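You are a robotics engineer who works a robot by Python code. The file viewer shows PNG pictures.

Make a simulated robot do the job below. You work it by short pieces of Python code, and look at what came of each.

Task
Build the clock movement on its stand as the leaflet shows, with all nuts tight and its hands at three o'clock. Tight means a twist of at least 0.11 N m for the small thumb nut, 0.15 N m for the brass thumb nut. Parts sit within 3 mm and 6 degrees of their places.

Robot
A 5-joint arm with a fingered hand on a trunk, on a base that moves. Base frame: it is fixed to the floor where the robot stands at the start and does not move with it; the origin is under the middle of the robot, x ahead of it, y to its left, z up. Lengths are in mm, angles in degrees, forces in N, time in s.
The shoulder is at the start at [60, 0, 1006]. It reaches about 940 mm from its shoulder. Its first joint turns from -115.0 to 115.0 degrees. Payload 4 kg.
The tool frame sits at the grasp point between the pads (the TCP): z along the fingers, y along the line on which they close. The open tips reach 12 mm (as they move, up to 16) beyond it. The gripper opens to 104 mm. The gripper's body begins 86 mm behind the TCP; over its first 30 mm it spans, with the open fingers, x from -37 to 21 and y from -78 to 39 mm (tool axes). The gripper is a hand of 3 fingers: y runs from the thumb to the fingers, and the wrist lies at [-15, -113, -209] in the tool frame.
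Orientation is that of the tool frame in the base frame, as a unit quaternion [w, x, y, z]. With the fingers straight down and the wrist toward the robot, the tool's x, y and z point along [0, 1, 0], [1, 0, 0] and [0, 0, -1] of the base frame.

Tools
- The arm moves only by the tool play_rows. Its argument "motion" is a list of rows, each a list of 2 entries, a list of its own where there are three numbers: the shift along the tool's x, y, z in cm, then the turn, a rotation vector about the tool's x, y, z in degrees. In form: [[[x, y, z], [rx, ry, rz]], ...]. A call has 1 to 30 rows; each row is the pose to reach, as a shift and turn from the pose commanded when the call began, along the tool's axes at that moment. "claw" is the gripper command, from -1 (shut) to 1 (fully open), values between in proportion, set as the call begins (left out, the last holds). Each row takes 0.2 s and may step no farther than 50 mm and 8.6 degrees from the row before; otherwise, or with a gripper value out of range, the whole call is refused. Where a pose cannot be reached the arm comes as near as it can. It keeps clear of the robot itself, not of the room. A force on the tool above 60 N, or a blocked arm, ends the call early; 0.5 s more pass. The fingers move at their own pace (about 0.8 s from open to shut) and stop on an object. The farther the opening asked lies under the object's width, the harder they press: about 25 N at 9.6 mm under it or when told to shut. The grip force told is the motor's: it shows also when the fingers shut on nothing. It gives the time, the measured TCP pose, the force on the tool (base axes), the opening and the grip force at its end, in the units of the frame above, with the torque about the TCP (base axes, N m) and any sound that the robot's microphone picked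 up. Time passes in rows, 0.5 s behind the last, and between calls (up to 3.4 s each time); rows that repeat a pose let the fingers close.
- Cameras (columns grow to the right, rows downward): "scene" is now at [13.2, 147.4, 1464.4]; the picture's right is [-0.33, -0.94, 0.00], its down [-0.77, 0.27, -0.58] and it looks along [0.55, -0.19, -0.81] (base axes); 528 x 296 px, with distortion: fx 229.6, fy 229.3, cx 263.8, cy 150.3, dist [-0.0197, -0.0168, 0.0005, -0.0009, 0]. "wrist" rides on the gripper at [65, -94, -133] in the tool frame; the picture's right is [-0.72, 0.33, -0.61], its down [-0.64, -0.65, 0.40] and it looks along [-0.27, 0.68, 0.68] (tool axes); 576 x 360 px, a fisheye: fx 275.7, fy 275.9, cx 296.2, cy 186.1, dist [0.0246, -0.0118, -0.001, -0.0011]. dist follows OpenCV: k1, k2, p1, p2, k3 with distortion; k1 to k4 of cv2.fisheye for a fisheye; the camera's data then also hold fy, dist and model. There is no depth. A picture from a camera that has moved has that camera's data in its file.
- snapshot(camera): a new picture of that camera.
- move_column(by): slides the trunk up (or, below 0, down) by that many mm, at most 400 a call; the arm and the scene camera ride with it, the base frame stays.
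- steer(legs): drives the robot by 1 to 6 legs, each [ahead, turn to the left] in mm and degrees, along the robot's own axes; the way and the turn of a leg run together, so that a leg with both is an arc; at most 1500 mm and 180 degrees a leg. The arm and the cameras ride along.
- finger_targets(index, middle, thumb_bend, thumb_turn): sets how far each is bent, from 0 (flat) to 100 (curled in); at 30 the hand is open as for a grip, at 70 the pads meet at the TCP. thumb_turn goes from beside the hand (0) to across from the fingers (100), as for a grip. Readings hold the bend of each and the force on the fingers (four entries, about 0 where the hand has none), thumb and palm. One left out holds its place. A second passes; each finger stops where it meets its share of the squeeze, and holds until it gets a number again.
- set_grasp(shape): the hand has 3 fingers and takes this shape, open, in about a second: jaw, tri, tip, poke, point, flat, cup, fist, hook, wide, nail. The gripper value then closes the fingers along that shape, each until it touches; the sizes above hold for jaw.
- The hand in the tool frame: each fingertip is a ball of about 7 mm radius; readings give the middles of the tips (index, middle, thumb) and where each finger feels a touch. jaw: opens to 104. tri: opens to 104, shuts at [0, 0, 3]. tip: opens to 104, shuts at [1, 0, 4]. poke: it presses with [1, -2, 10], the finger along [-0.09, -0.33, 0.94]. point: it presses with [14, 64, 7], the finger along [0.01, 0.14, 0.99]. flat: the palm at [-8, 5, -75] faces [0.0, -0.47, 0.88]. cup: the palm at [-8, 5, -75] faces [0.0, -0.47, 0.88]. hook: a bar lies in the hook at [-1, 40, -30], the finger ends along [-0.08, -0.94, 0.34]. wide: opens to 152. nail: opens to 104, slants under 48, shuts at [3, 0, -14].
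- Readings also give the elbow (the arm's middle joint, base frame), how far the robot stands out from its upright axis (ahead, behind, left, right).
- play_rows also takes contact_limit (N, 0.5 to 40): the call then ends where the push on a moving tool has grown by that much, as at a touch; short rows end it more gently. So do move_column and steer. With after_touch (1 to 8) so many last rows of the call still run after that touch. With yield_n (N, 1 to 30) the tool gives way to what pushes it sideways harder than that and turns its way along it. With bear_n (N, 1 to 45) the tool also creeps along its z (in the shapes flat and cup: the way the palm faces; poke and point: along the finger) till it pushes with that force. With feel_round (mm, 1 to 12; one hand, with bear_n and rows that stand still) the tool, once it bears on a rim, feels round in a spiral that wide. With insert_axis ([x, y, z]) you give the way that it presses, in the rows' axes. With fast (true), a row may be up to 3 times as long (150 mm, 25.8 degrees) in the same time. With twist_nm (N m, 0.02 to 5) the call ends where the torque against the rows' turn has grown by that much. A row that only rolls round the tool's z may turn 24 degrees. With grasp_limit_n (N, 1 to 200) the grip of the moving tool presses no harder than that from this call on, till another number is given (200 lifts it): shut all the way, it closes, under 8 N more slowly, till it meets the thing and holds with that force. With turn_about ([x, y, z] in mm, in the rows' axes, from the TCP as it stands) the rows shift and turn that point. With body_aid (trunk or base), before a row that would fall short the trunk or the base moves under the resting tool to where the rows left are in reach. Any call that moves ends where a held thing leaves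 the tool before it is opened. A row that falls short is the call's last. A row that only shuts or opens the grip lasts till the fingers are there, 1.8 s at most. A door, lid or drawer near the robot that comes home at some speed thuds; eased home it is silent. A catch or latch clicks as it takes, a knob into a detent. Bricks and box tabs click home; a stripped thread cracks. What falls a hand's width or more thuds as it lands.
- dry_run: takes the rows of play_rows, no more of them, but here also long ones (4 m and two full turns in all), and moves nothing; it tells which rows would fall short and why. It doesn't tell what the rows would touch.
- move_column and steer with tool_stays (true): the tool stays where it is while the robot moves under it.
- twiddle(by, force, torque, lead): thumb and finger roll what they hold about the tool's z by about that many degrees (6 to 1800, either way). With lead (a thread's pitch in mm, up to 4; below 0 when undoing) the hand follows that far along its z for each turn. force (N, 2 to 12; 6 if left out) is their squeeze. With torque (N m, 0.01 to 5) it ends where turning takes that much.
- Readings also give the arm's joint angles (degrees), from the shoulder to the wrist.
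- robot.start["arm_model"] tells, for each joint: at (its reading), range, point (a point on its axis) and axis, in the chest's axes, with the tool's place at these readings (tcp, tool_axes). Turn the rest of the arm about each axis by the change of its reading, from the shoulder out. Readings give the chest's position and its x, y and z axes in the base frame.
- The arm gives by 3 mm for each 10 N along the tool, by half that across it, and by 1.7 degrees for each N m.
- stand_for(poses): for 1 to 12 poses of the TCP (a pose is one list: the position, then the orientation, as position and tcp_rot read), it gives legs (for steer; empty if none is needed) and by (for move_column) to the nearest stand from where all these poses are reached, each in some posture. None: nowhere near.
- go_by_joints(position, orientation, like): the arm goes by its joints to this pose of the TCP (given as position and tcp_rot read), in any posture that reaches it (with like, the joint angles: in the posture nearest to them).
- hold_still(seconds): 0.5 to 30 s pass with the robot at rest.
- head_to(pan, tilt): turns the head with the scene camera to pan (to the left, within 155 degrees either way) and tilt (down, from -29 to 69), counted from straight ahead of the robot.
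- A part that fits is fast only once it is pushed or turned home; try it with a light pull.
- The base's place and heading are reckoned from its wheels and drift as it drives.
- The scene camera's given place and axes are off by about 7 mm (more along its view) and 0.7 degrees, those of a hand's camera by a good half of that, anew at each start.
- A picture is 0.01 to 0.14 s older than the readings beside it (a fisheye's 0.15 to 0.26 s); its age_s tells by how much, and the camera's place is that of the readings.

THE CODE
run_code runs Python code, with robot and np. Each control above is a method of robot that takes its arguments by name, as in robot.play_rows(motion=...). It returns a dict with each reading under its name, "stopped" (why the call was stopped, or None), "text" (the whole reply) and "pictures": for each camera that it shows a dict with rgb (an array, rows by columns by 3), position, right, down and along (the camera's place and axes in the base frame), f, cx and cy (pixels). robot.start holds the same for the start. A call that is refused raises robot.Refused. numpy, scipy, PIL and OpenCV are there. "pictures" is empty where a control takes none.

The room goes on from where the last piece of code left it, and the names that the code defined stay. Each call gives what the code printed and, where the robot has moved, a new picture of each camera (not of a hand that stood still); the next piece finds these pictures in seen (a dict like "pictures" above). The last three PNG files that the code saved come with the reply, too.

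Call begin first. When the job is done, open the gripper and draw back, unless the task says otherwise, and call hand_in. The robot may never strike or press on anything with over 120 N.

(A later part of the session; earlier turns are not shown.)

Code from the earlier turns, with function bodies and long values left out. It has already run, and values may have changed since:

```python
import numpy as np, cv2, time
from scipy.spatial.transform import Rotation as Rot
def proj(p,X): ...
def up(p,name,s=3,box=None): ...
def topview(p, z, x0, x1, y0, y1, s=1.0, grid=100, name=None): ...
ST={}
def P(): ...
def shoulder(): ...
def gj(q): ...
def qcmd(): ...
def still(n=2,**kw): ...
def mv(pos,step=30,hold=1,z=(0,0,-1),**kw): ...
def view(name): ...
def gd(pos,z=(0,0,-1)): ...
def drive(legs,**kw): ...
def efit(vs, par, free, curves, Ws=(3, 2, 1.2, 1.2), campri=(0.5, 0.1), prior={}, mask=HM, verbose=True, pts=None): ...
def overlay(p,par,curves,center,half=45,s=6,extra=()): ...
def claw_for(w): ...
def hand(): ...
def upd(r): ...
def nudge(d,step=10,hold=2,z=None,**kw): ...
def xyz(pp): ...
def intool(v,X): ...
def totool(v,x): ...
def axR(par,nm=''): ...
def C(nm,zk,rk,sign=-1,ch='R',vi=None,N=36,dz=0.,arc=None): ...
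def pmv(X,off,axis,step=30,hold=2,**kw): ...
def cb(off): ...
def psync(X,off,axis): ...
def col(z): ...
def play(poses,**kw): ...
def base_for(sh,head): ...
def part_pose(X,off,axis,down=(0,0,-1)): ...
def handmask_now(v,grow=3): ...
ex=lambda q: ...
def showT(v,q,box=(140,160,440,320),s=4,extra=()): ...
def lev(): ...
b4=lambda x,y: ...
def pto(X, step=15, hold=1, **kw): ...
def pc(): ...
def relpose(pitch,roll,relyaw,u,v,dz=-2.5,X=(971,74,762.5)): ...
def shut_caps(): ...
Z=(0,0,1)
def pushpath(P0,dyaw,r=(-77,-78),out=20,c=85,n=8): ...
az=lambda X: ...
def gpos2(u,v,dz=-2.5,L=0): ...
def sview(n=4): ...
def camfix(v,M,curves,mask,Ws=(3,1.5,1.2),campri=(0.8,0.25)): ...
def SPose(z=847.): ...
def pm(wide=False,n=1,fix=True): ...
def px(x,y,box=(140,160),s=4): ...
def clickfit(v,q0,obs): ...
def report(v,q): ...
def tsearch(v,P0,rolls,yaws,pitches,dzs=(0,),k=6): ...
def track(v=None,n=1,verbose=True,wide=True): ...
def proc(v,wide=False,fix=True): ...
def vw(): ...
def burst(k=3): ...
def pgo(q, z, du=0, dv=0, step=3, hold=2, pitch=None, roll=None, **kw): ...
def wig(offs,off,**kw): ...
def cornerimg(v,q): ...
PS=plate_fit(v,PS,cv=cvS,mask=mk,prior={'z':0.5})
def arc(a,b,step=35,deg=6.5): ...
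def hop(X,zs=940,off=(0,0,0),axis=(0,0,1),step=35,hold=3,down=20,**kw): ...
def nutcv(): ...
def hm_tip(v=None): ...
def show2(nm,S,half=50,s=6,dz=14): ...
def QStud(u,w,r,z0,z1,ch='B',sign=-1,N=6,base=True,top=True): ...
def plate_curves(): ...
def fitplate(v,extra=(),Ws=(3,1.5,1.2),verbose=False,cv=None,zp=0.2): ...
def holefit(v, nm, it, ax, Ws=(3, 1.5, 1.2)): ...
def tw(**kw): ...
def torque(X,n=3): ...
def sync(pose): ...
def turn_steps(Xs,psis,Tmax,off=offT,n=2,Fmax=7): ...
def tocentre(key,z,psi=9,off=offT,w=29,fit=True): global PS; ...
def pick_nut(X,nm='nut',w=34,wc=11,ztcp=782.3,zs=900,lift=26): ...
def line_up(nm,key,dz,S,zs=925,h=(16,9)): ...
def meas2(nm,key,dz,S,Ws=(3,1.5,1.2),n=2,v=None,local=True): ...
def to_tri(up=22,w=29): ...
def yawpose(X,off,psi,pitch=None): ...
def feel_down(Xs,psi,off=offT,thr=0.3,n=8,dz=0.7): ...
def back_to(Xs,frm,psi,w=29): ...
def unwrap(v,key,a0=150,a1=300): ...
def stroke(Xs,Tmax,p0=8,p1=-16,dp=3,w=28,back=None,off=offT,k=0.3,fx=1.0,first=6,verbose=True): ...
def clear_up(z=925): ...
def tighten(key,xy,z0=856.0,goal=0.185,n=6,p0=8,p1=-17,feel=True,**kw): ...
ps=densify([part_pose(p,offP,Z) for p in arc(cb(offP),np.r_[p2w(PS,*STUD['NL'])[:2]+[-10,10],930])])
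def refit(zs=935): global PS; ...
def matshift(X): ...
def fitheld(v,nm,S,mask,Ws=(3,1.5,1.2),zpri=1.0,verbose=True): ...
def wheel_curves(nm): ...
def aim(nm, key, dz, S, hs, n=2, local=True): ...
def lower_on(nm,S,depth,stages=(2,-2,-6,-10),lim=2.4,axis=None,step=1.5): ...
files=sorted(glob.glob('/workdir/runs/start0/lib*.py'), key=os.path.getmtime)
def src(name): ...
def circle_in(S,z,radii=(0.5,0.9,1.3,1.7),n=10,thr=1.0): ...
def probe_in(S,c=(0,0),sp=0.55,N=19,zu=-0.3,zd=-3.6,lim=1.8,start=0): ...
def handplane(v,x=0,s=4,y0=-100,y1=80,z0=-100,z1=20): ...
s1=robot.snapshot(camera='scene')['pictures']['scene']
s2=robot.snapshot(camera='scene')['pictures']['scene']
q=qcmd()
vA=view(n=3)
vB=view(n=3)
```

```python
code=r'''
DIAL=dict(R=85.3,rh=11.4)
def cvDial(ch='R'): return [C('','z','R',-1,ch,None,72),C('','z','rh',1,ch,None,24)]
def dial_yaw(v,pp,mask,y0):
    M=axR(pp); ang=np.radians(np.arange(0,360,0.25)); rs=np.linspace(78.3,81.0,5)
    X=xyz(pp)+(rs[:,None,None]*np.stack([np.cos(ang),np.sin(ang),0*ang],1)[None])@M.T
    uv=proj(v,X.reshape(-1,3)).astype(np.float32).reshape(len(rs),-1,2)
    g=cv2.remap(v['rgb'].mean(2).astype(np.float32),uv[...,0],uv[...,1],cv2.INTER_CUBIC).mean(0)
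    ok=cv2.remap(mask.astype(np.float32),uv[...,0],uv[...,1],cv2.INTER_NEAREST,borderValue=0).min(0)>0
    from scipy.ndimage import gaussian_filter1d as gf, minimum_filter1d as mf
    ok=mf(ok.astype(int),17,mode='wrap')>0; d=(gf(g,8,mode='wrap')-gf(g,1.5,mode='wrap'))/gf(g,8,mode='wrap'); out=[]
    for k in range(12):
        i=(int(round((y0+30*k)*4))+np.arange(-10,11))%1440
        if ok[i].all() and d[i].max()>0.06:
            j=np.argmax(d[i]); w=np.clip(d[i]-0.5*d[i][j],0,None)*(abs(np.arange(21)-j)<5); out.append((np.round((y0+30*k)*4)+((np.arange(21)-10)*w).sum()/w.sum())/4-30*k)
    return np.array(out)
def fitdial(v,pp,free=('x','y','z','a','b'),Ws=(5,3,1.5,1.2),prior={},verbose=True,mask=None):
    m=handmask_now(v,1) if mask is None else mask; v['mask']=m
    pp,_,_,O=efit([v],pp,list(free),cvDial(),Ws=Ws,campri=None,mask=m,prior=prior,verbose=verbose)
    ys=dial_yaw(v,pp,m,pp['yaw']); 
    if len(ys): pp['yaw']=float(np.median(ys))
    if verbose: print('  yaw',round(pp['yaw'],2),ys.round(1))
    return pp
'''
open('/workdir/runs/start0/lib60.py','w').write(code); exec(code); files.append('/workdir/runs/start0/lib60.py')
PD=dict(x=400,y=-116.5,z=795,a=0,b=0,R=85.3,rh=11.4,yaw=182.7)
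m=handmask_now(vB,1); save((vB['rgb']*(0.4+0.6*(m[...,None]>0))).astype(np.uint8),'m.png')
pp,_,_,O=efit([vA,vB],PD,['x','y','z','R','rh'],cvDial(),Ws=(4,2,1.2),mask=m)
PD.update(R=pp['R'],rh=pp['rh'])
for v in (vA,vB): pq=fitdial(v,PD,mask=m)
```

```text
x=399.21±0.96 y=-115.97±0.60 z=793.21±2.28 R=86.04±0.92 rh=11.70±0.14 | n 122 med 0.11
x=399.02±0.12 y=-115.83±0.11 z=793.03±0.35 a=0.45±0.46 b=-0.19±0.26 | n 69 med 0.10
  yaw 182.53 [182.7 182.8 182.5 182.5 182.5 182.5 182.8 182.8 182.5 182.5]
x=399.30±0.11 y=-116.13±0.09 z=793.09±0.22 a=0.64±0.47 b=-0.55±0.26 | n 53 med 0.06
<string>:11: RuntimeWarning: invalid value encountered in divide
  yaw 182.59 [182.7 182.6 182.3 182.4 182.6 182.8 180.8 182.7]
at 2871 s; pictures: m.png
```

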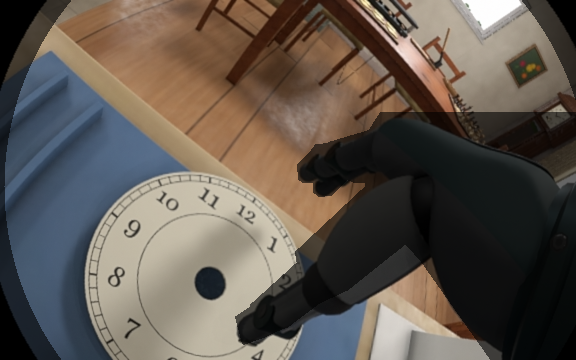

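```python
PD.update(R=85.2,rh=11.5); PD=fitdial(vB,PD,free=('x','y','z'),mask=m)
still(6,claw=claw_for(79)); hand(); offH=np.array(ST['fingertips'][2]); 
e=np.array([np.cos(np.radians(182.6)),np.sin(np.radians(182.6)),0])
X=xyz(PD)+e*20
pmv(X+[0,0,25],offH,Z,step=10,hold=2); psync(X+[0,0,16],offH,Z); still(3); v=view(n=2); pq=fitdial(v,PD,free=('x','y','z'))
r=pmv(X+[0,0,4],offH,Z,step=0.8,hold=2,contact_limit=2); still(3); hand(); print(P(),ST['cmd'][0],ST['mean force'])
v=view(n=2); pq=fitdial(v,PD,free=('x','y','z')); print(intool(v,xyz(pq)))
save(gain(up(v,None,4,(120,160,400,360))),'a.png')
```

```text
x=399.83±0.11 y=-116.49±0.07 z=794.98±0.23 | n 53 med 0.13
  yaw 182.59 [182.6 182.6 182.5 182.6 182.6 182.7 181.1 182.7]
  w 79.9 gf 0.1 ff [0.0, 0.1, 0.0, 0.0, 0.1, 0.1] tips [[9.1, 47.1, 3.9], [-9.3, 47.2, 4.0], [-0.6, -48.0, 3.0]] touch None
x=400.14±0.11 y=-116.61±0.06 z=794.76±0.21 | n 40 med 0.14
  yaw 182.45 [182.3 182.4 182.4 182.7 182.9 182.5]
  extra: {'stopped in row 15': "the force on the tool changed by as much as was asked; the commanded pose now lies on the row's line, as far a"}
  w 80.0 gf 0.1 ff [0.0, 0.0, 0.0, 0.1, 0.7, 0.0] tips [[9.1, 47.1, 3.9], [-9.3, 47.2, 4.0], [-0.6, -48.0, 3.0]] touch [None, None, [3.4, -52.1, 10.9]]
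[ 331.  -119.7  805.3] [ 331.88 -119.19  805.3 ] [0.22, -0.21, 0.7]
x=400.54±0.11 y=-116.88±0.06 z=795.07±0.22 | n 40 med 0.18
  yaw 182.54 [182.3 182.6 182.5 182.7 182.9 182.5]
[ -1.09 -69.12  10.35]
at 2880 s; pictures: scene, wrist, a.png
```

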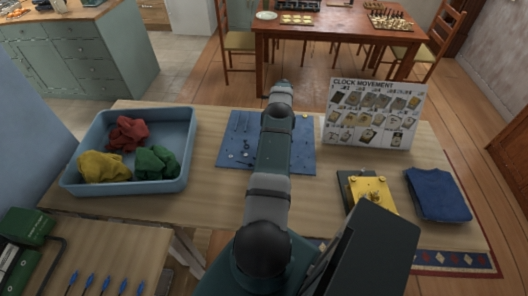

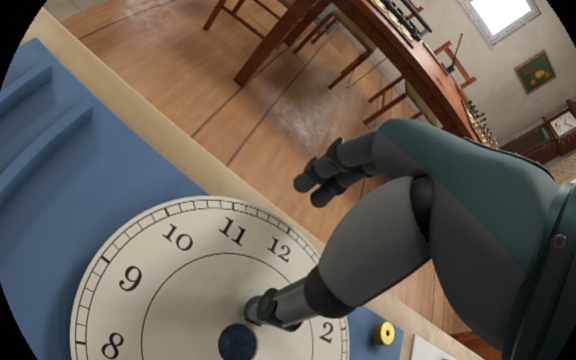

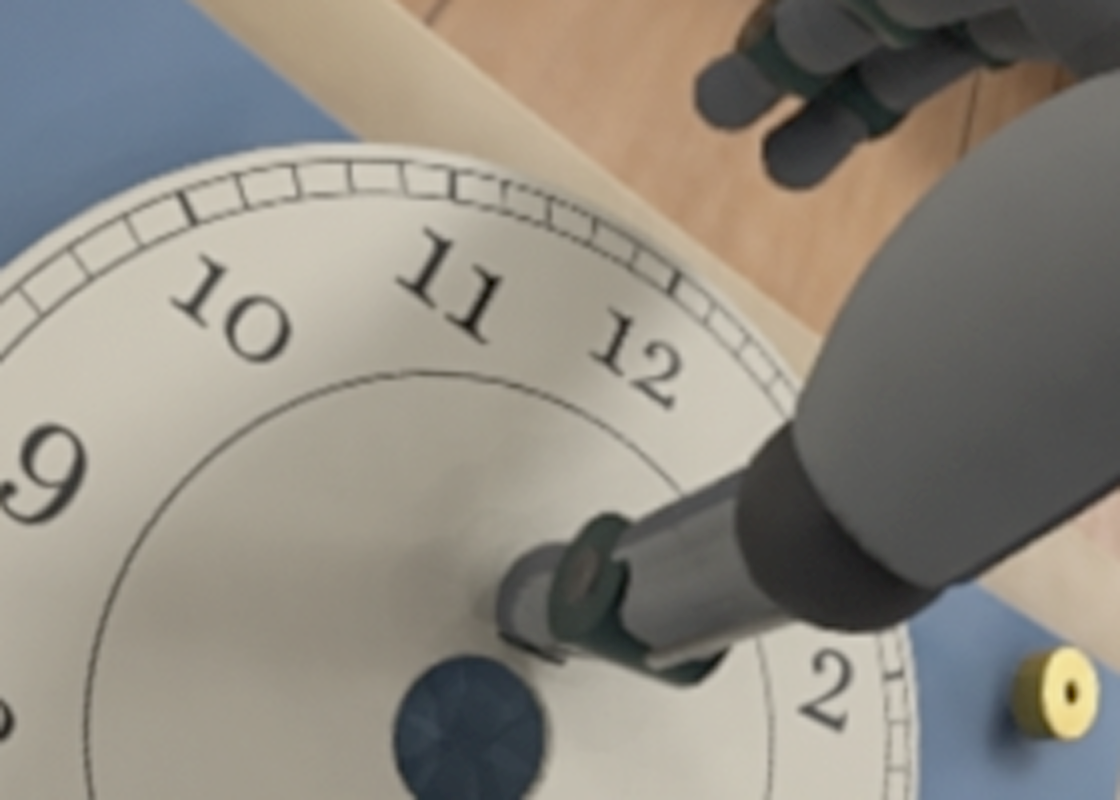

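```python
PD=pq; nudge([0,0,6],hold=1)
offH=np.array([-0.4,-48.3,3.0])
pmv(xyz(PD)+[0,0,13],offH,Z,step=5,hold=3); v=view(n=2); pq=fitdial(v,PD,free=('x','y','z')); it=intool(v,xyz(pq)); print(it)
d=xyz(pq)-totool(v,offH); X=cb(offH)+d
r=pmv(X,offH,Z,step=1.5,hold=3,contact_limit=2.5); hand(); print(P(),ST['mean force'])
v=view(n=2); pq=fitdial(v,PD,free=('x','y','z')); print(intool(v,xyz(pq)))
save(gain(up(v,None,5,(180,150,380,360))),'a.png')
```

```text
x=400.51±0.11 y=-116.32±0.07 z=795.41±0.23 | n 40 med 0.20
  yaw 182.7 [182.7 182.8 182.6 182.8 182.9 181.8]
[ -1.75 -48.08  15.57]
  w 80.5 gf 0.1 ff [0.0, 0.0, 0.1, 0.1, 0.1, 0.1] tips [[9.1, 47.1, 3.9], [-9.3, 47.2, 4.0], [-0.6, -48.0, 3.0]] touch None
[ 353.7 -115.8  797.6] [-0.21, 0.02, -0.02]
x=401.04±0.12 y=-115.04±0.06 z=795.34±0.18 | n 41 med 0.24
  yaw 182.66 [182.7 182.8 182.6 182.7 182.7 181. ]
[ -0.31 -48.21   2.75]
at 2885 s; pictures: scene, wrist, a.png
```

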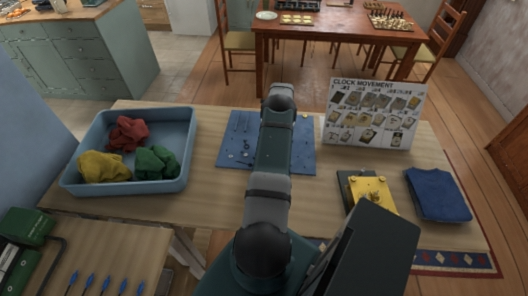

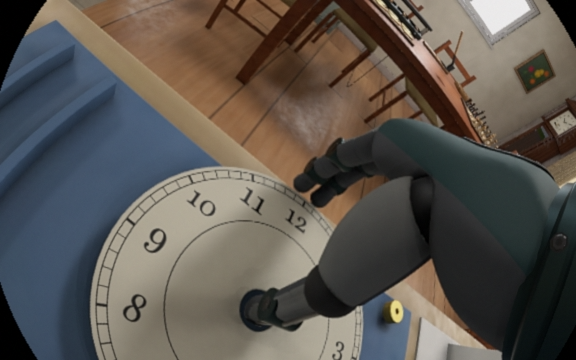

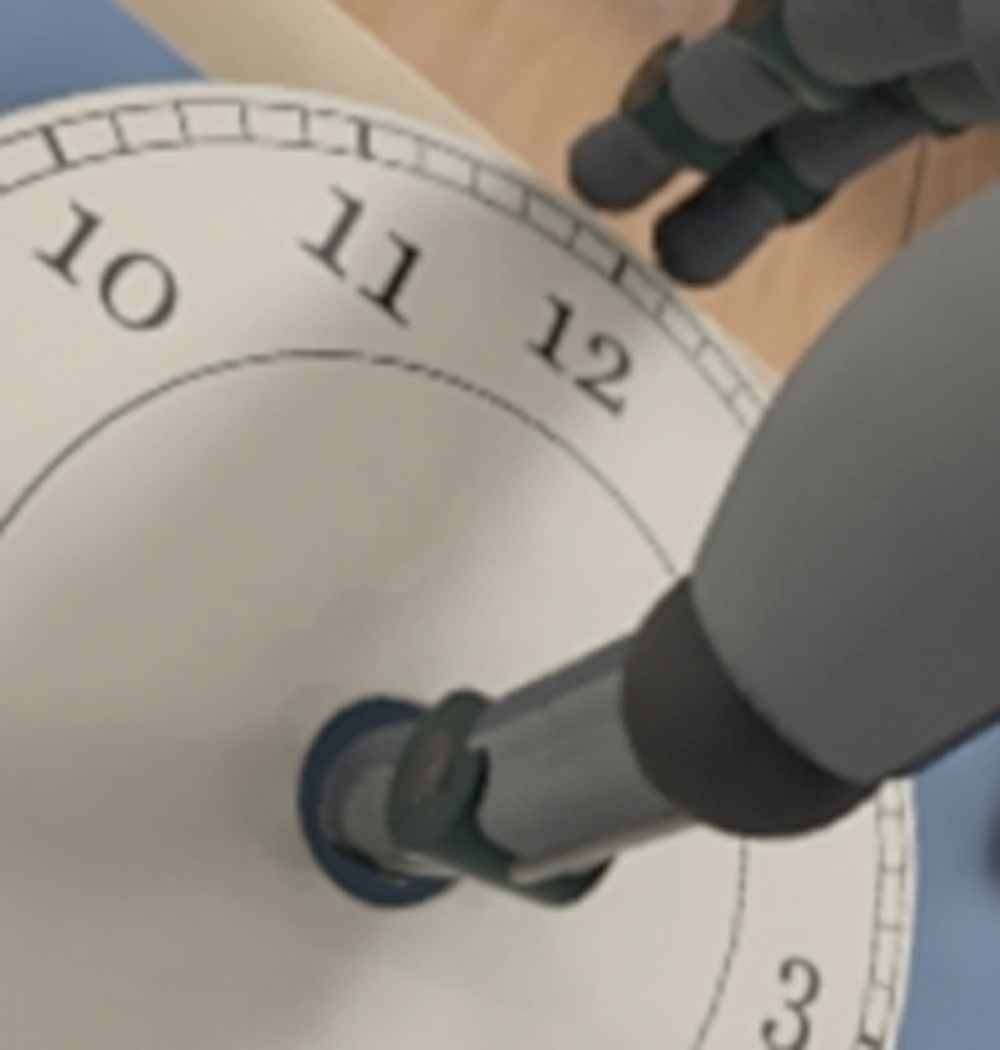

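```python
still(8,claw=claw_for(60),grasp_limit_n=14); hand(); print(ST['mean force'])
v=view(n=2); pq=fitdial(v,PD); print(intool(v,xyz(pq)))
r=nudge([0,0,7],step=1.5,hold=4); hand(); print(ST['mean force'],ST['moment'])
v=view(n=2); pq=fitdial(v,dict(pq,z=pq['z']+7)); print(intool(v,xyz(pq)))
save(gain(up(v,None,5,(180,150,380,360))),'a.png')
```

```text
w 68.1 gf 14.5 ff [6.2, 6.5, 0.1, 0.0, 11.8, 0.0] tips [[9.1, 39.7, 3.7], [-8.0, 41.1, 4.2], [-0.1, -39.7, 2.3]] touch [[7.7, 36.3, 3.5], [-8.0, 36.5, 4.3], [0.0, -34.7, 4.0]]
[-0.25, 0.16, 0.27]
x=400.03±0.12 y=-115.30±0.08 z=795.03±0.19 a=0.59±0.39 b=-0.34±0.18 | n 40 med 0.15
  yaw 182.37 [182.6 182.3 182.4 182.6 180.7]
[ -0.06 -47.28   2.96]
  w 58.2 gf 1.2 ff [0.1, 0.3, 0.1, 0.0, 0.3, 0.1] tips [[8.1, 35.8, 4.3], [-7.9, 36.4, 3.6], [-0.2, -36.3, 3.2]] touch [None, [-8.0, 36.5, 10.5], None]
[-0.42, -0.15, 0.65] [0.0, 0.01, 0.02]
x=399.19±0.13 y=-114.32±0.18 z=795.90±0.46 a=2.13±0.82 b=-1.88±0.97 | n 35 med 0.15
  yaw 182.92 [183.8 182.9 182.9 183.5 181.1]
[ -1.34 -47.61   9.49]
at 2889 s; pictures: scene, wrist, a.png
```

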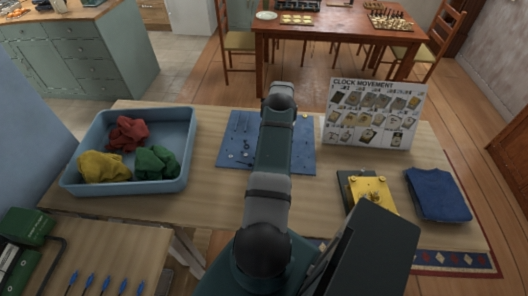

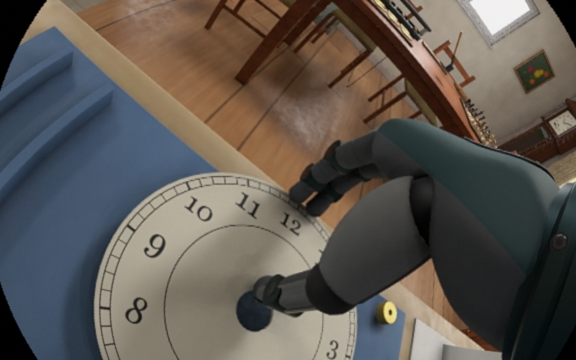

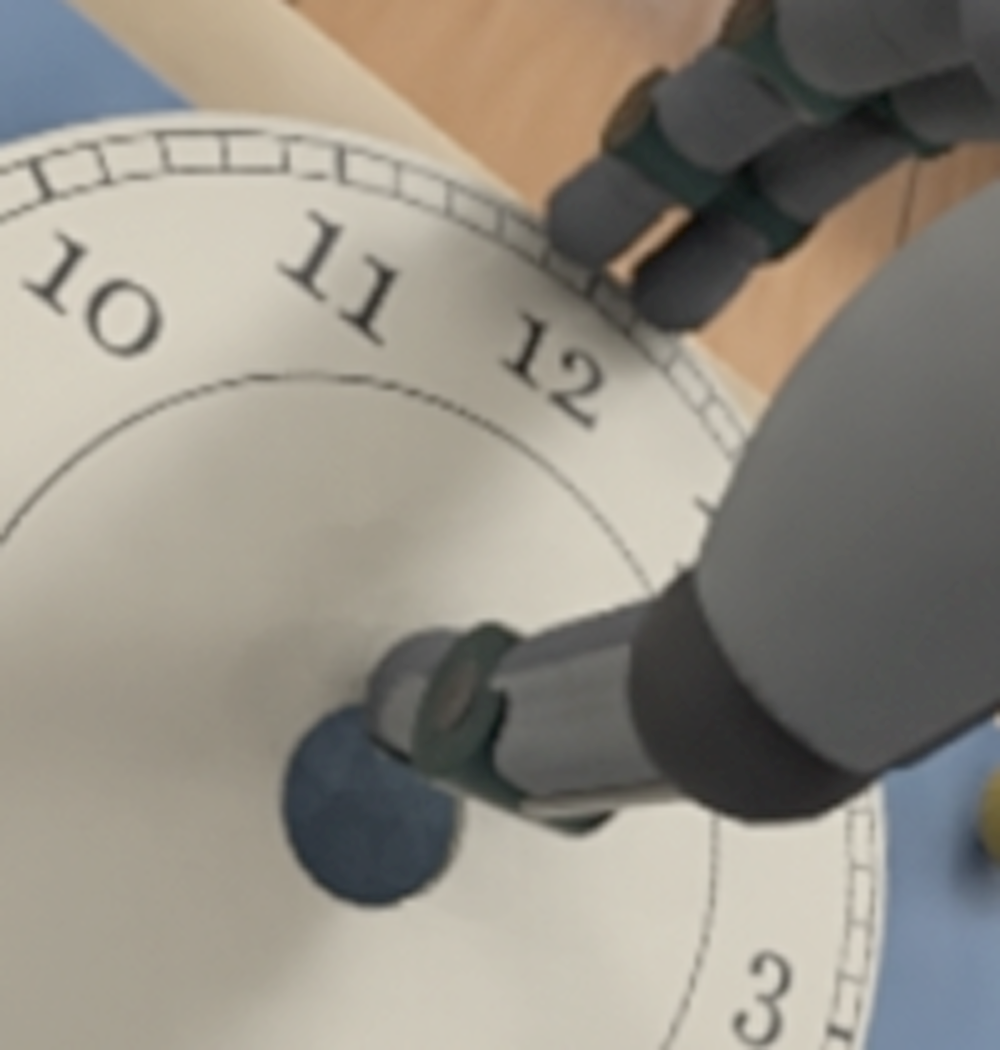

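```python
nudge([0,0,4],hold=1); still(5,claw=claw_for(79)); v=view(n=2); PD=fitdial(v,dict(PD,a=0,b=0),free=('x','y','z')); print(intool(v,xyz(PD)))
offH=np.array([-0.2,-47.5,-1.5])
d=xyz(PD)-totool(v,offH); X=cb(offH)+d
pmv([X[0],X[1],cb(offH)[2]],offH,Z,hold=2)
r=pmv(X,offH,Z,step=1.5,hold=3,contact_limit=2.5); hand(); F0=np.array(ST['mean force']); still(8); F0=np.array(ST['mean force']); print(P(),F0)
still(8,claw=claw_for(60),grasp_limit_n=14); hand(); print(ST['mean force'])
v=view(n=2); pq=fitdial(v,PD); print(intool(v,xyz(pq)))
for k in range(3):
    r=nudge([0,0,2],step=1,hold=4); hand(); print(ST['mean force'],ST['moment'])
v=view(n=2); pq=fitdial(v,dict(pq,z=pq['z']+5)); print(intool(v,xyz(pq)))
save(gain(up(v,None,5,(180,150,380,360))),'a.png')
```

```text
extra: {'stopped in row 2': 'the held thing left the tool; the commanded pose is now the measured one'}
x=399.18±0.11 y=-114.72±0.07 z=795.16±0.23 | n 41 med 0.20
  yaw 183.33 [183.3 183.4 183.3 183.4 183.5 180.4]
[ -1.63 -47.61  13.36]
  w 79.2 gf 0.0 ff [0.1, 0.0, 0.0, 0.0, 0.1, 0.0] tips [[8.8, 45.9, 4.5], [-8.7, 47.3, 3.9], [0.1, -47.1, 3.6]] touch None
[ 350.7 -115.   794. ] [0.23 0.04 0.01]
  w 59.4 gf 0.2 ff [2.0, 0.0, 0.1, 0.1, 1.9, 0.0] tips [[8.6, 38.4, 4.2], [-8.4, 36.1, 4.7], [-1.0, -38.5, 3.4]] touch [[9.3, 36.7, -8.6], None, [1.0, -33.2, -3.5]]
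[-0.04, 0.26, 0.13]
x=396.85±0.12 y=-113.45±0.08 z=796.73±0.22 a=-2.84±0.36 b=2.92±0.27 | n 31 med 0.16
  yaw 183.96 [183.3 185.2 184.6 181. ]
[ -1.05 -45.7   -2.89]
  w 59.9 gf 0.4 ff [1.8, 0.0, 0.1, 0.0, 2.1, 0.0] tips [[8.6, 38.4, 4.2], [-9.2, 37.7, 3.8], [-1.0, -38.5, 3.4]] touch [[8.9, 37.3, -8.8], None, [-0.3, -33.0, -1.8]]
[0.35, -0.32, -0.56] [-0.02, -0.02, 0.0]
  w 59.9 gf 0.1 ff [1.6, 0.0, 0.0, 0.0, 2.1, 0.0] tips [[8.6, 38.4, 4.2], [-9.2, 37.7, 3.8], [-1.0, -38.5, 3.4]] touch [[8.5, 36.8, -9.7], None, [-0.3, -32.4, -1.8]]
[-0.18, -0.02, -0.88] [0.04, 0.05, -0.03]
  w 59.9 gf 0.5 ff [1.7, 0.0, 0.1, 0.1, 2.1, 0.0] tips [[9.2, 37.2, 4.6], [-9.2, 37.7, 3.8], [-1.0, -38.5, 3.4]] touch [[8.8, 37.0, -10.2], None, [0.1, -32.6, -0.8]]
[-0.26, -0.32, -1.01] [0.03, 0.02, 0.05]
x=396.40±0.16 y=-113.21±0.09 z=802.47±0.34 a=-3.63±0.53 b=1.45±0.28 | n 25 med 0.23
  yaw 185.1 [183.4 186.1 185.1]
[ -0.87 -44.39  -2.91]
at 2903 s; pictures: scene, wrist, a.png
```

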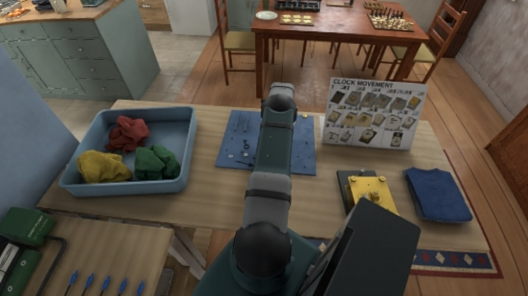

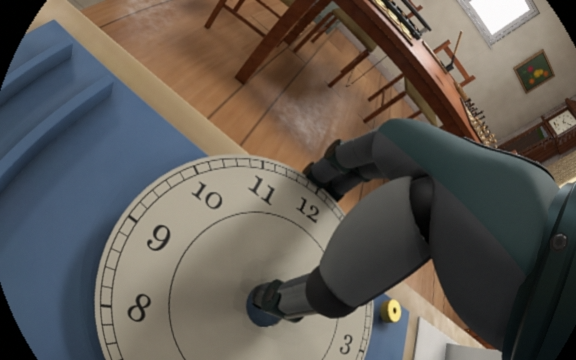

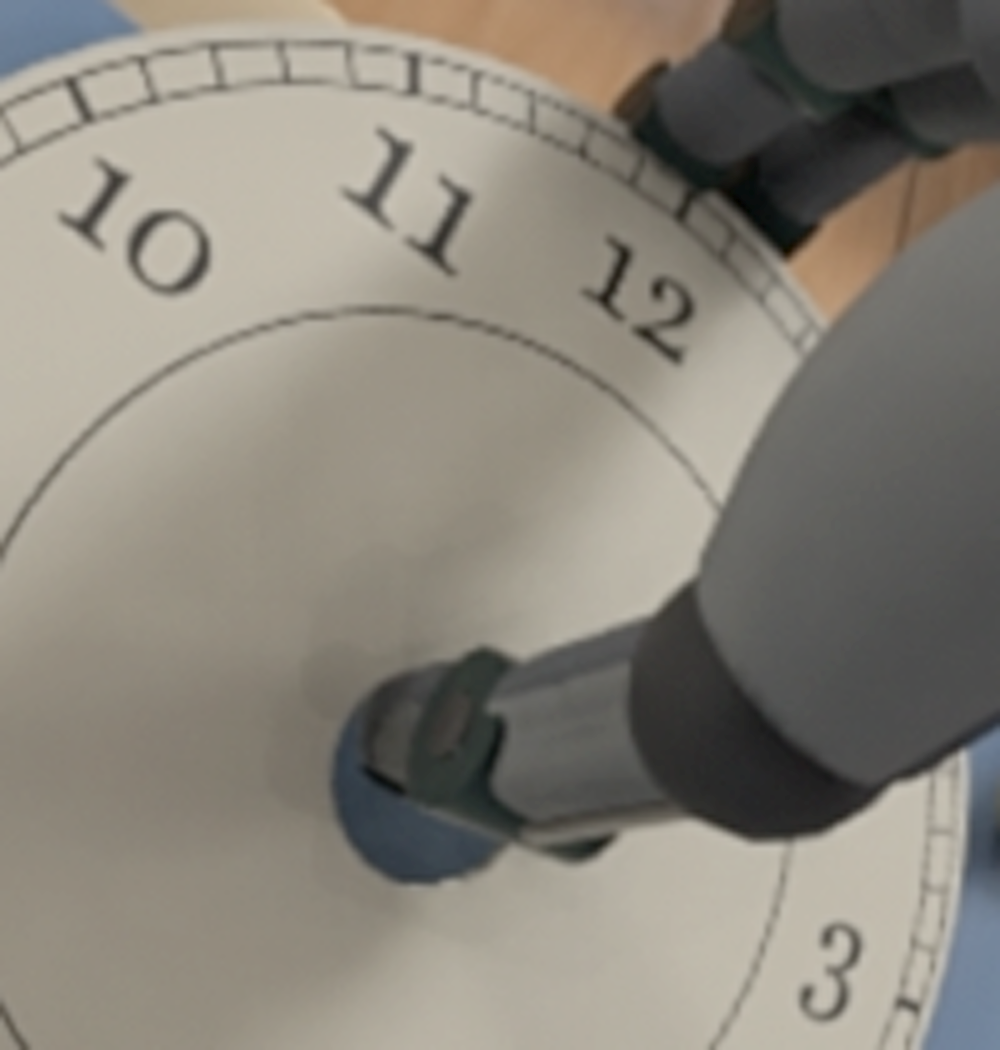

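```python
def dial_in(v,pq):
    M=axR(pq); it=intool(v,xyz(pq)); ax=-(v['tool'][1].T@M[:,2]); y=np.radians(pq['yaw']); d12=v['tool'][1].T@(M@[np.cos(y),np.sin(y),0])
    print('  in tool',it,'axis deg',np.degrees(ax[:2]),'12 dir',round(np.degrees(np.arctan2(d12[0],d12[1])),1)); return it,ax,d12
def hand_s(): print('  w',ST['grip_width'],'gf',ST['grip_force'],[ST['finger forces'][i] for i in(0,1,4)],ST['fingertips'],ST.get('touch'),ST['mean force'])
nudge([0,0,3],step=1,hold=1)
for w in (56,52,48):
    still(6,claw=claw_for(w),grasp_limit_n=12); hand_s()
    v=view(n=2); pq=fitdial(v,dict(pq,z=totool(v,[-0.9,-44.4,-2.9])[2]),Ws=(8,5,3,1.5,1.2)); dial_in(v,pq)
save(np.hstack([gain(up(v,None,4,(180,135,380,360))),overlay(v,pq,cvDial(),xyz(pq),150,3)]),'a.png')
```

```text
w 56.5 gf 2.9 [4.7, 0.0, 5.0] [[8.9, 36.1, 4.5], [-8.8, 33.7, 4.7], [0.5, -37.6, 2.9]] [[9.2, 36.9, -10.4], None, [1.2, -31.9, 1.4]] [-0.08, 0.01, -1.08]
x=396.10±0.13 y=-113.27±0.12 z=800.58±0.26 a=1.91±0.40 b=-2.52±0.28 | n 29 med 0.32
  yaw 184.01 [183.1 183.6 184.4 184.6]
  in tool [ -1.   -44.93   1.45] axis deg [-2.56  1.96] 12 dir 2.8
  w 54.5 gf 7.3 [6.8, 0.5, 7.8] [[8.9, 36.1, 4.5], [-7.4, 32.0, 2.8], [-0.2, -36.2, 1.9]] [[10.4, 37.3, -11.9], [-8.8, 37.7, -12.9], [0.9, -31.8, -0.2]] [-0.17, 0.13, -0.53]
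x=395.78±0.12 y=-113.50±0.10 z=802.03±0.22 a=6.98±0.32 b=-1.08±0.22 | n 36 med 0.24
  yaw 183.55 [183.2 183.5 184.6 185.  181.6]
  in tool [ -0.8  -44.66   0.  ] axis deg [-1.22  7.05] 12 dir 2.5
  w 52.8 gf 11.1 [9.7, 1.7, 12.3] [[8.7, 35.0, 3.2], [-7.7, 29.3, 3.3], [-0.2, -36.2, 1.9]] [[9.3, 37.4, -13.5], [-8.2, 38.1, -12.8], [1.1, -31.3, -0.3]] [0.16, 0.07, -0.91]
x=395.86±0.13 y=-113.42±0.10 z=802.17±0.23 a=7.56±0.38 b=-0.80±0.24 | n 37 med 0.38
  yaw 183.74 [183.2 183.7 184.8 185.2 181.2]
  in tool [ -0.85 -44.69  -0.09] axis deg [-0.96  7.62] 12 dir 2.6
at 2909 s; pictures: scene, wrist, a.png
```

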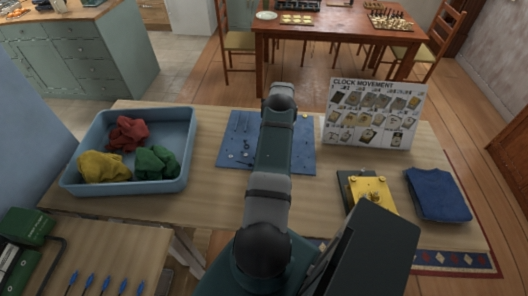

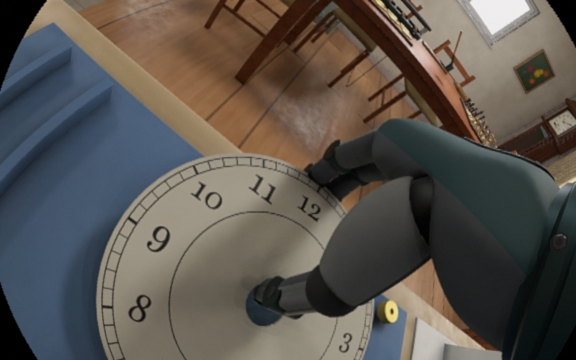

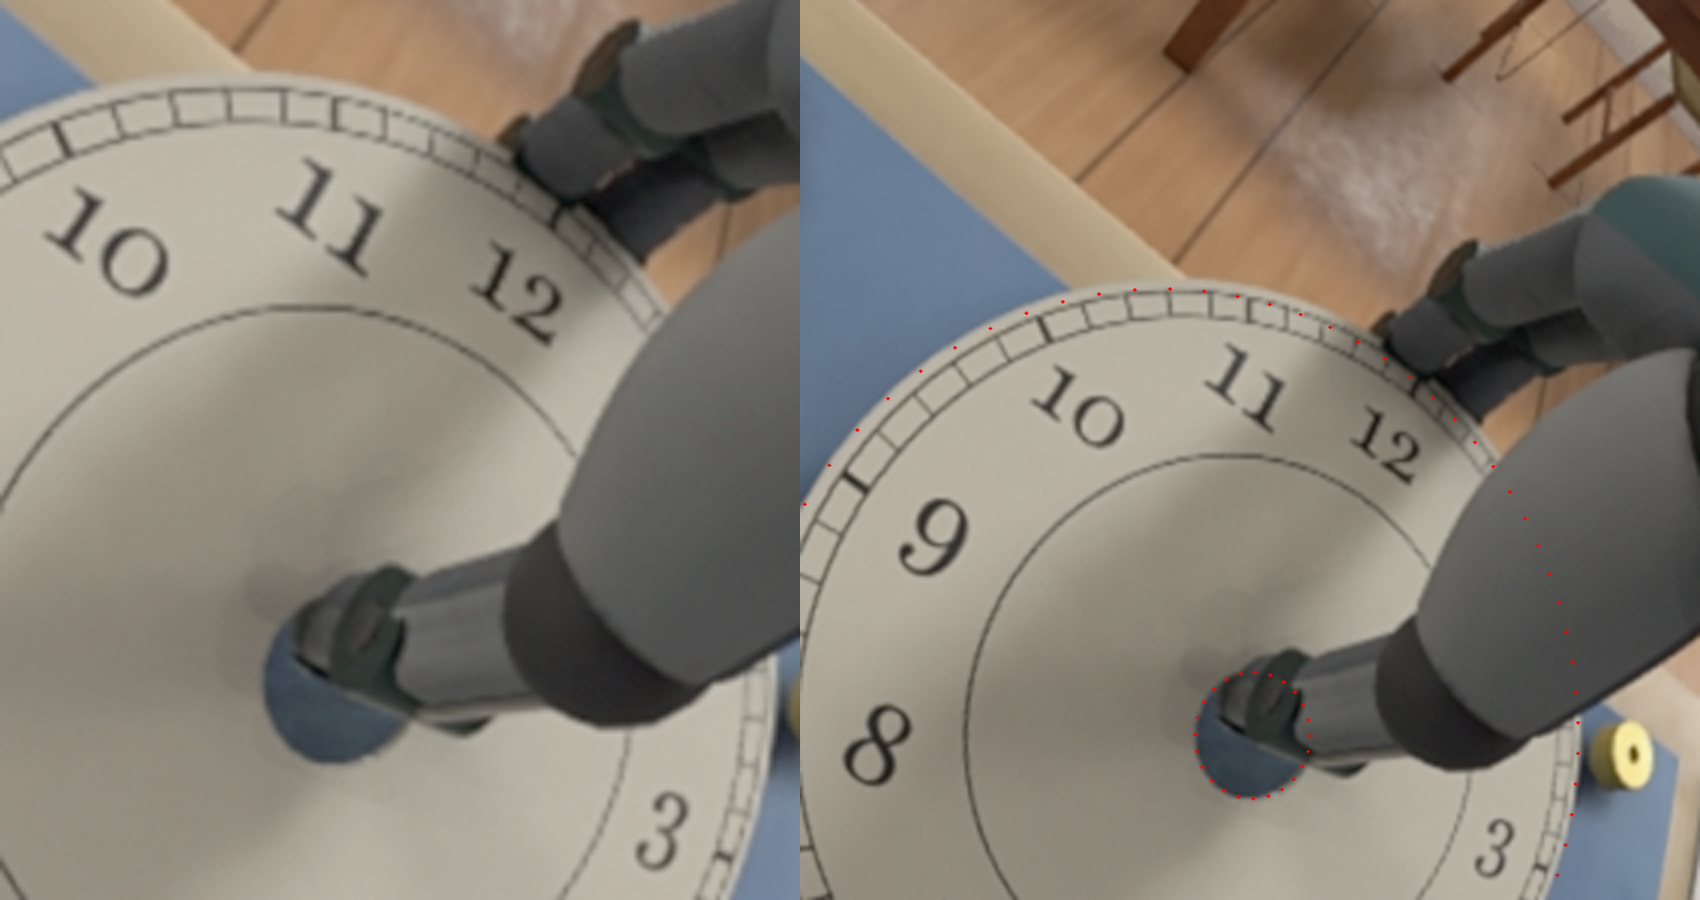

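```python
code=r'''
def dialR(pp):
    return axR(pp)@Rot.from_euler('z',pp['yaw']-90,degrees=True).as_matrix()   # columns: 3 o'clock, 12 o'clock, up
GS=0.5; GG=np.arange(-86,86.01,GS); GU,GV=np.meshgrid(GG,GG); GR=np.hypot(GU,GV)
def dial_rect(v,pp,mask):
    X=xyz(pp)+np.stack([GU,GV,0*GU],-1).reshape(-1,3)@dialR(pp).T
    uv=proj(v,X).astype(np.float32).reshape(GU.shape+(2,))
    g=cv2.remap(v['rgb'].mean(2).astype(np.float32),uv[...,0],uv[...,1],cv2.INTER_CUBIC)
    ok=cv2.remap(mask.astype(np.float32),uv[...,0],uv[...,1],cv2.INTER_NEAREST,borderValue=0)>0
    ok&=(GR<84.3)&(GR>14)&(uv[...,0]>1)&(uv[...,0]<574)&(uv[...,1]>1)&(uv[...,1]<358)
    bg=cv2.GaussianBlur(cv2.morphologyEx(g*ok,cv2.MORPH_CLOSE,np.ones((13,13)))*ok,(0,0),4)/np.maximum(cv2.GaussianBlur(ok.astype(np.float32),(0,0),4),1e-3)
    return np.clip(1-g/np.maximum(bg,5),0,0.7)*ok,ok
def fitface(v,pp,mask=None,free=('x','y','z','a','b','yaw'),sig=(3,1.6,0.8),verbose=True,pri=None):
    m=handmask_now(v,2) if mask is None else mask; pp=dict(pp); p0=dict(pp)
    for s in sig:
        Tb=cv2.GaussianBlur(DT,(0,0),s/GS)
        for it in range(7):
            d,ok=dial_rect(v,pp,m); Tm=cv2.GaussianBlur(DT*ok,(0,0),s/GS); db=cv2.GaussianBlur(d,(0,0),s/GS)
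            sel=(cv2.erode(ok.astype(np.uint8),np.ones((5,5)))>0)&(GR>40)&DTok; sel[1::2]=False; sel[:,1::2]=False
            k=(db[sel]@Tm[sel])/(Tm[sel]@Tm[sel]); gy,gx=np.gradient(0.5*(db+k*Tm),GS)
            U=np.stack([GU[sel],GV[sel],0*GU[sel]],1); M=dialR(pp); X0=xyz(pp)+U@M.T; rr=X0-v['position']; J=[]
            for f in free:
                p2=dict(pp); p2[f]+=0.1; dX=(xyz(p2)+U@dialR(p2).T-X0)/0.1; dX=dX-rr*((dX@M[:,2])/(rr@M[:,2]))[:,None]; du=dX@M
                J.append(gx[sel]*du[:,0]+gy[sel]*du[:,1])
            J=np.array(J).T; e=k*Tm[sel]-db[sel]; w=1/(1+(e/(3*e.std()))**2)
            dx=np.linalg.solve((J.T*w)@J+1e-4*np.eye(len(free)),(J.T*w)@e)
            for f,a in zip(free,dx): pp[f]+=float(a)
            if np.abs(dx).max()<0.03: break
    if verbose: print('  face',{f:round(pp[f],2) for f in('x','y','z','a','b','yaw')},'corr %.2f'%np.corrcoef(db[sel],Tm[sel])[0,1],sel.sum())
    return pp
'''
open('/workdir/runs/start0/lib61.py','w').write(code); exec(code); files.append('/workdir/runs/start0/lib61.py')
P0=dict(x=400,y=-116.5,z=795,a=0,b=0,R=85.2,rh=11.5,yaw=182.6)
pA=fitdial(vA,P0,free=('x','y','z'),mask=m); pB=fitdial(vB,P0,free=('x','y','z'),mask=m)
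dA,okA=dial_rect(vA,pA,m); dB,okB=dial_rect(vB,pB,m)
okB=cv2.erode(okB.astype(np.uint8),np.ones((3,3)))>0
DT=np.where(okB,dB,dA).astype(np.float32); DTok=okA|okB
print(fitface(vA,pA,m)['z'])
pq=fitface(v,dict(pq,a=10,b=0)); dial_in(v,pq)
d,ok=dial_rect(v,pq,handmask_now(v,2))
save(np.hstack([up((np.stack([DT,d,d],-1)[::-1]*350).clip(0,255).astype(np.uint8),None,2.6),cv2.resize(overlay(v,pq,cvDial(),xyz(pq),150,3),(897,897))]),'a.png')
```

```text
x=400.17±0.11 y=-116.21±0.09 z=795.58±0.27 | n 69 med 0.11
  yaw 182.62 [182.6 182.7 182.5 182.6 182.6 182.6 182.7 182.7 182.6 182.6]
x=399.83±0.11 y=-116.49±0.07 z=794.98±0.23 | n 53 med 0.13
  yaw 182.59 [182.6 182.6 182.5 182.6 182.6 182.7 181.1 182.7]
  face {'x': 400.03, 'y': -116.2, 'z': 795.34, 'a': -0.2, 'b': -0.09, 'yaw': 182.56} corr 0.89 16108
795.3439118109725
  face {'x': 396.21, 'y': -113.41, 'z': 803.34, 'a': 9.98, 'b': 0.66, 'yaw': 185.1} corr 0.65 8222
  in tool [ -0.85 -45.05  -1.26] axis deg [ 0.43 10.04] 12 dir 3.9
at 2909 s; pictures: a.png
```

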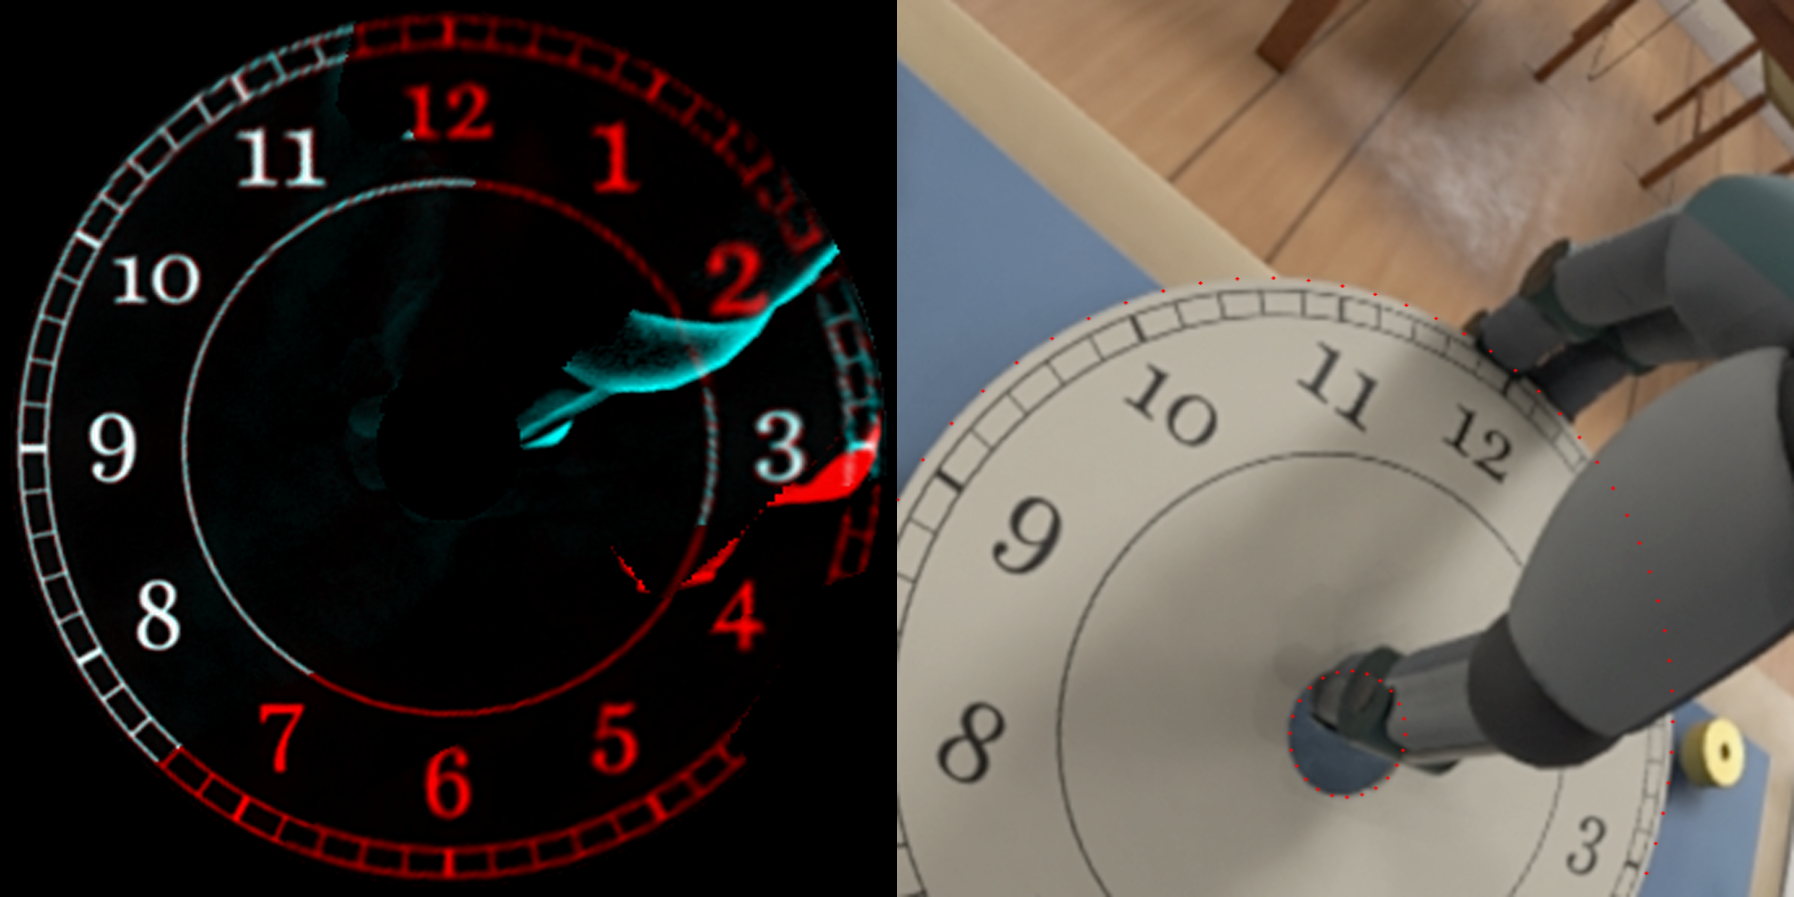

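```python
ang=np.degrees(np.arctan2(GV,GU))
bad=((ang<1)&(ang>-13)&(GR>64))|((ang<-15)&(ang>-45)&(GR<61)&(GR>35)); DTok&=~bad; DT[bad]=0
def dmask(v):
    m=handmask_now(v,2).copy(); cv2.fillPoly(m,[np.array([(255,275),(300,262),(330,235),(360,205),(576,200),(576,360),(440,300),(350,316),(330,322),(300,328),(262,312)])],0); return m
def dialmeas(S,n=2,verbose=True):
    v=view(n=n); X=totool(v,S['it']); u=-v['tool'][1]@S['ax']; d=v['tool'][1]@S['d12']
    pq=dict(P0,x=X[0],y=X[1],z=X[2],a=np.degrees(u[0]),b=np.degrees(u[1]),yaw=np.degrees(np.arctan2(d[1],d[0]))%360)
    pq=fitface(v,pq,dmask(v),verbose=verbose); it,ax,d12=dial_in(v,pq); S.update(v=v,pq=pq,it=it,ax=ax,d12=d12); return S
it,ax,d12=dial_in(v,pq); SD=dict(it=it,ax=ax,d12=d12)
X=cb(SD['it']); pmv(X+[0,0,12],SD['it'],SD['ax'],step=2,hold=3); hand_s(); dialmeas(SD)
X=cb(SD['it']); ps=[part_pose(X+d,SD['it'],SD['ax']) for d in ([0,0,10],[0,0,-3],[0,0,10],[0,0,-3],[8,0,3],[-8,0,3],[0,8,3],[0,-8,3],[0,8,3],[0,0,3],[0,0,3],[0,0,3])]
play(ps); hand_s(); dialmeas(SD); still(15); hand_s(); dialmeas(SD)
```

```text
in tool [ -0.85 -45.05  -1.26] axis deg [ 0.43 10.04] 12 dir 3.9
  w 48.1 gf 0.8 [2.0, 0.0, 2.0] [[9.5, 29.9, 3.7], [-8.2, 31.0, 5.1], [1.2, -33.2, 2.7]] [[10.3, 35.0, -33.5], None, [1.5, -27.7, -1.0]] [0.2, -0.31, -0.76]
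  face {'x': np.float64(391.68), 'y': np.float64(-114.4), 'z': np.float64(810.0), 'a': np.float64(18.76), 'b': np.float64(2.25), 'yaw': np.float64(187.4)} corr 0.98 7217
  in tool [ -0.1  -38.57   4.08] axis deg [ 1.91 27.69] 12 dir 5.8
Traceback (most recent call last):
  File "code339", line 11, in <module>
    X=cb(SD['it']); ps=[part_pose(X+d,SD['it'],SD['ax']) for d in ([0,0,10],[0,0,-3],[0,0,10],[0,0,-3],[8,0,3],[-8,0,3],[0,8,3],[0,-8,3],[0,8,3],[0,0,3],[0,0,3],[0,0,3])]
                        ~~~~~~~~~^^^^^^^^^^^^^^^^^^^^^^^
IKErr: [ 391.29 -115.02  819.57] 15.8 [  59.28   83.05   24.57   80.09 -172.  ]
at 2911 s; pictures: scene, wrist
```

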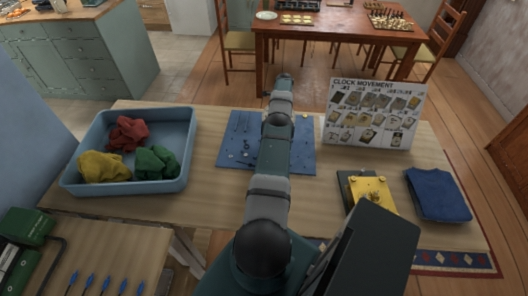

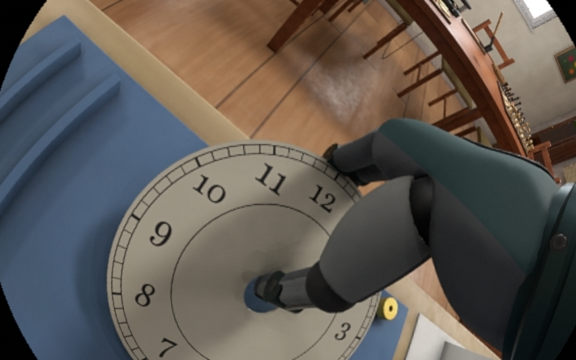

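```python
R0=ST['cmd'][1]; p0=ST['cmd'][0].copy(); az=np.radians(182.5); e=np.array([np.cos(az),np.sin(az),0])
def arcpt(th): t=np.radians(th); return e*(56.5*np.cos(t)-26*np.sin(t))+Z*(56.5*np.sin(t)+26*np.cos(t))
nudge([0,0,-2],step=1,hold=1); hand_s()
for th,w in ((16,49),(13,50.5),(10,52),(7,54),(4,56),(1.5,58),(0,60)):
    r=mv(p0+[0,0,-2]+arcpt(th)-arcpt(18.8),step=2,hold=1,z=R0[:,2],claw=claw_for(w),grasp_limit_n=4,contact_limit=4); print(th); hand_s()
still(5,claw=claw_for(76)); hand_s()
v=view(n=2); PD=fitface(v,dict(P0,x=394,y=-114,z=795,yaw=187),dmask(v),sig=(4,3,1.6,.8)); dial_in(v,PD)
```

```text
w 47.9 gf 0.8 [2.3, 0.0, 2.3] [[9.5, 29.9, 3.7], [-8.2, 31.0, 5.1], [1.2, -33.2, 2.7]] [[10.1, 34.8, -33.0], None, [1.8, -28.4, -0.8]] [0.2, -0.31, -0.76]
Traceback (most recent call last):
  File "code340", line 5, in <module>
    r=mv(p0+[0,0,-2]+arcpt(th)-arcpt(18.8),step=2,hold=1,z=R0[:,2],claw=claw_for(w),grasp_limit_n=4,contact_limit=4); print(th); hand_s()
                     ~~~~~^^^^
  File "code340", line 2, in arcpt
    def arcpt(th): t=np.radians(th); return e*(56.5*np.cos(t)-26*np.sin(t))+Z*(56.5*np.sin(t)+26*np.cos(t))
                                                                            ~^^~~~~~~~~~~~~~~~~~~~~~~~~~~~~
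TypeError: can't multiply sequence by non-int of type 'numpy.float64'
at 2912 s; pictures: scene, wrist
```

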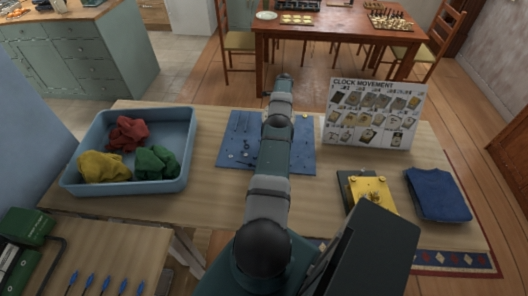

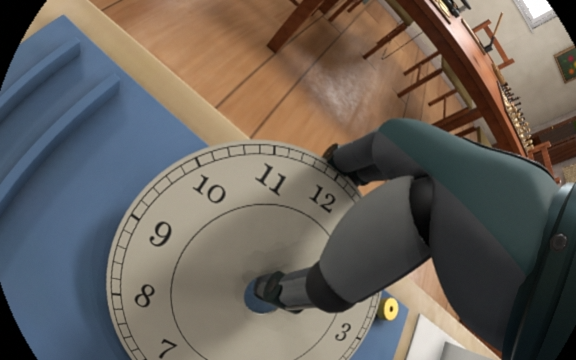

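```python
UP=np.array([0,0,1.])
def arcpt(th): t=np.radians(th); return e*(56.5*np.cos(t)-26*np.sin(t))+UP*(56.5*np.sin(t)+26*np.cos(t))
for th,w in ((15,48),(12,51.2),(8,54.4),(4,57.6),(0,61)):
    r=mv(p0+[0,0,-2]+arcpt(th)-arcpt(18.8),step=2,hold=1,z=R0[:,2],claw=claw_for(w),grasp_limit_n=4,contact_limit=4); print(th); hand_s()
still(5,claw=claw_for(76)); hand_s()
v=view(n=2); PD=fitface(v,dict(P0,x=394,y=-114,z=795,yaw=187),dmask(v),sig=(4,3,1.6,.8)); dial_in(v,PD)
```

```text
15
  w 48.5 gf 1.1 [2.5, 0.0, 1.9] [[9.3, 31.0, 3.8], [-8.2, 31.0, 5.1], [0.2, -32.7, 2.9]] [[10.0, 35.0, -33.0], None, [2.0, -29.5, -3.9]] [0.2, -0.31, -0.76]
Traceback (most recent call last):
  File "code341", line 4, in <module>
    r=mv(p0+[0,0,-2]+arcpt(th)-arcpt(18.8),step=2,hold=1,z=R0[:,2],claw=claw_for(w),grasp_limit_n=4,contact_limit=4); print(th); hand_s()
IKErr: [ 348.9  -116.72  800.46] 2.1 [62.2  90.31 12.3  50.22 -0.89]
at 2913 s; pictures: scene, wrist
```

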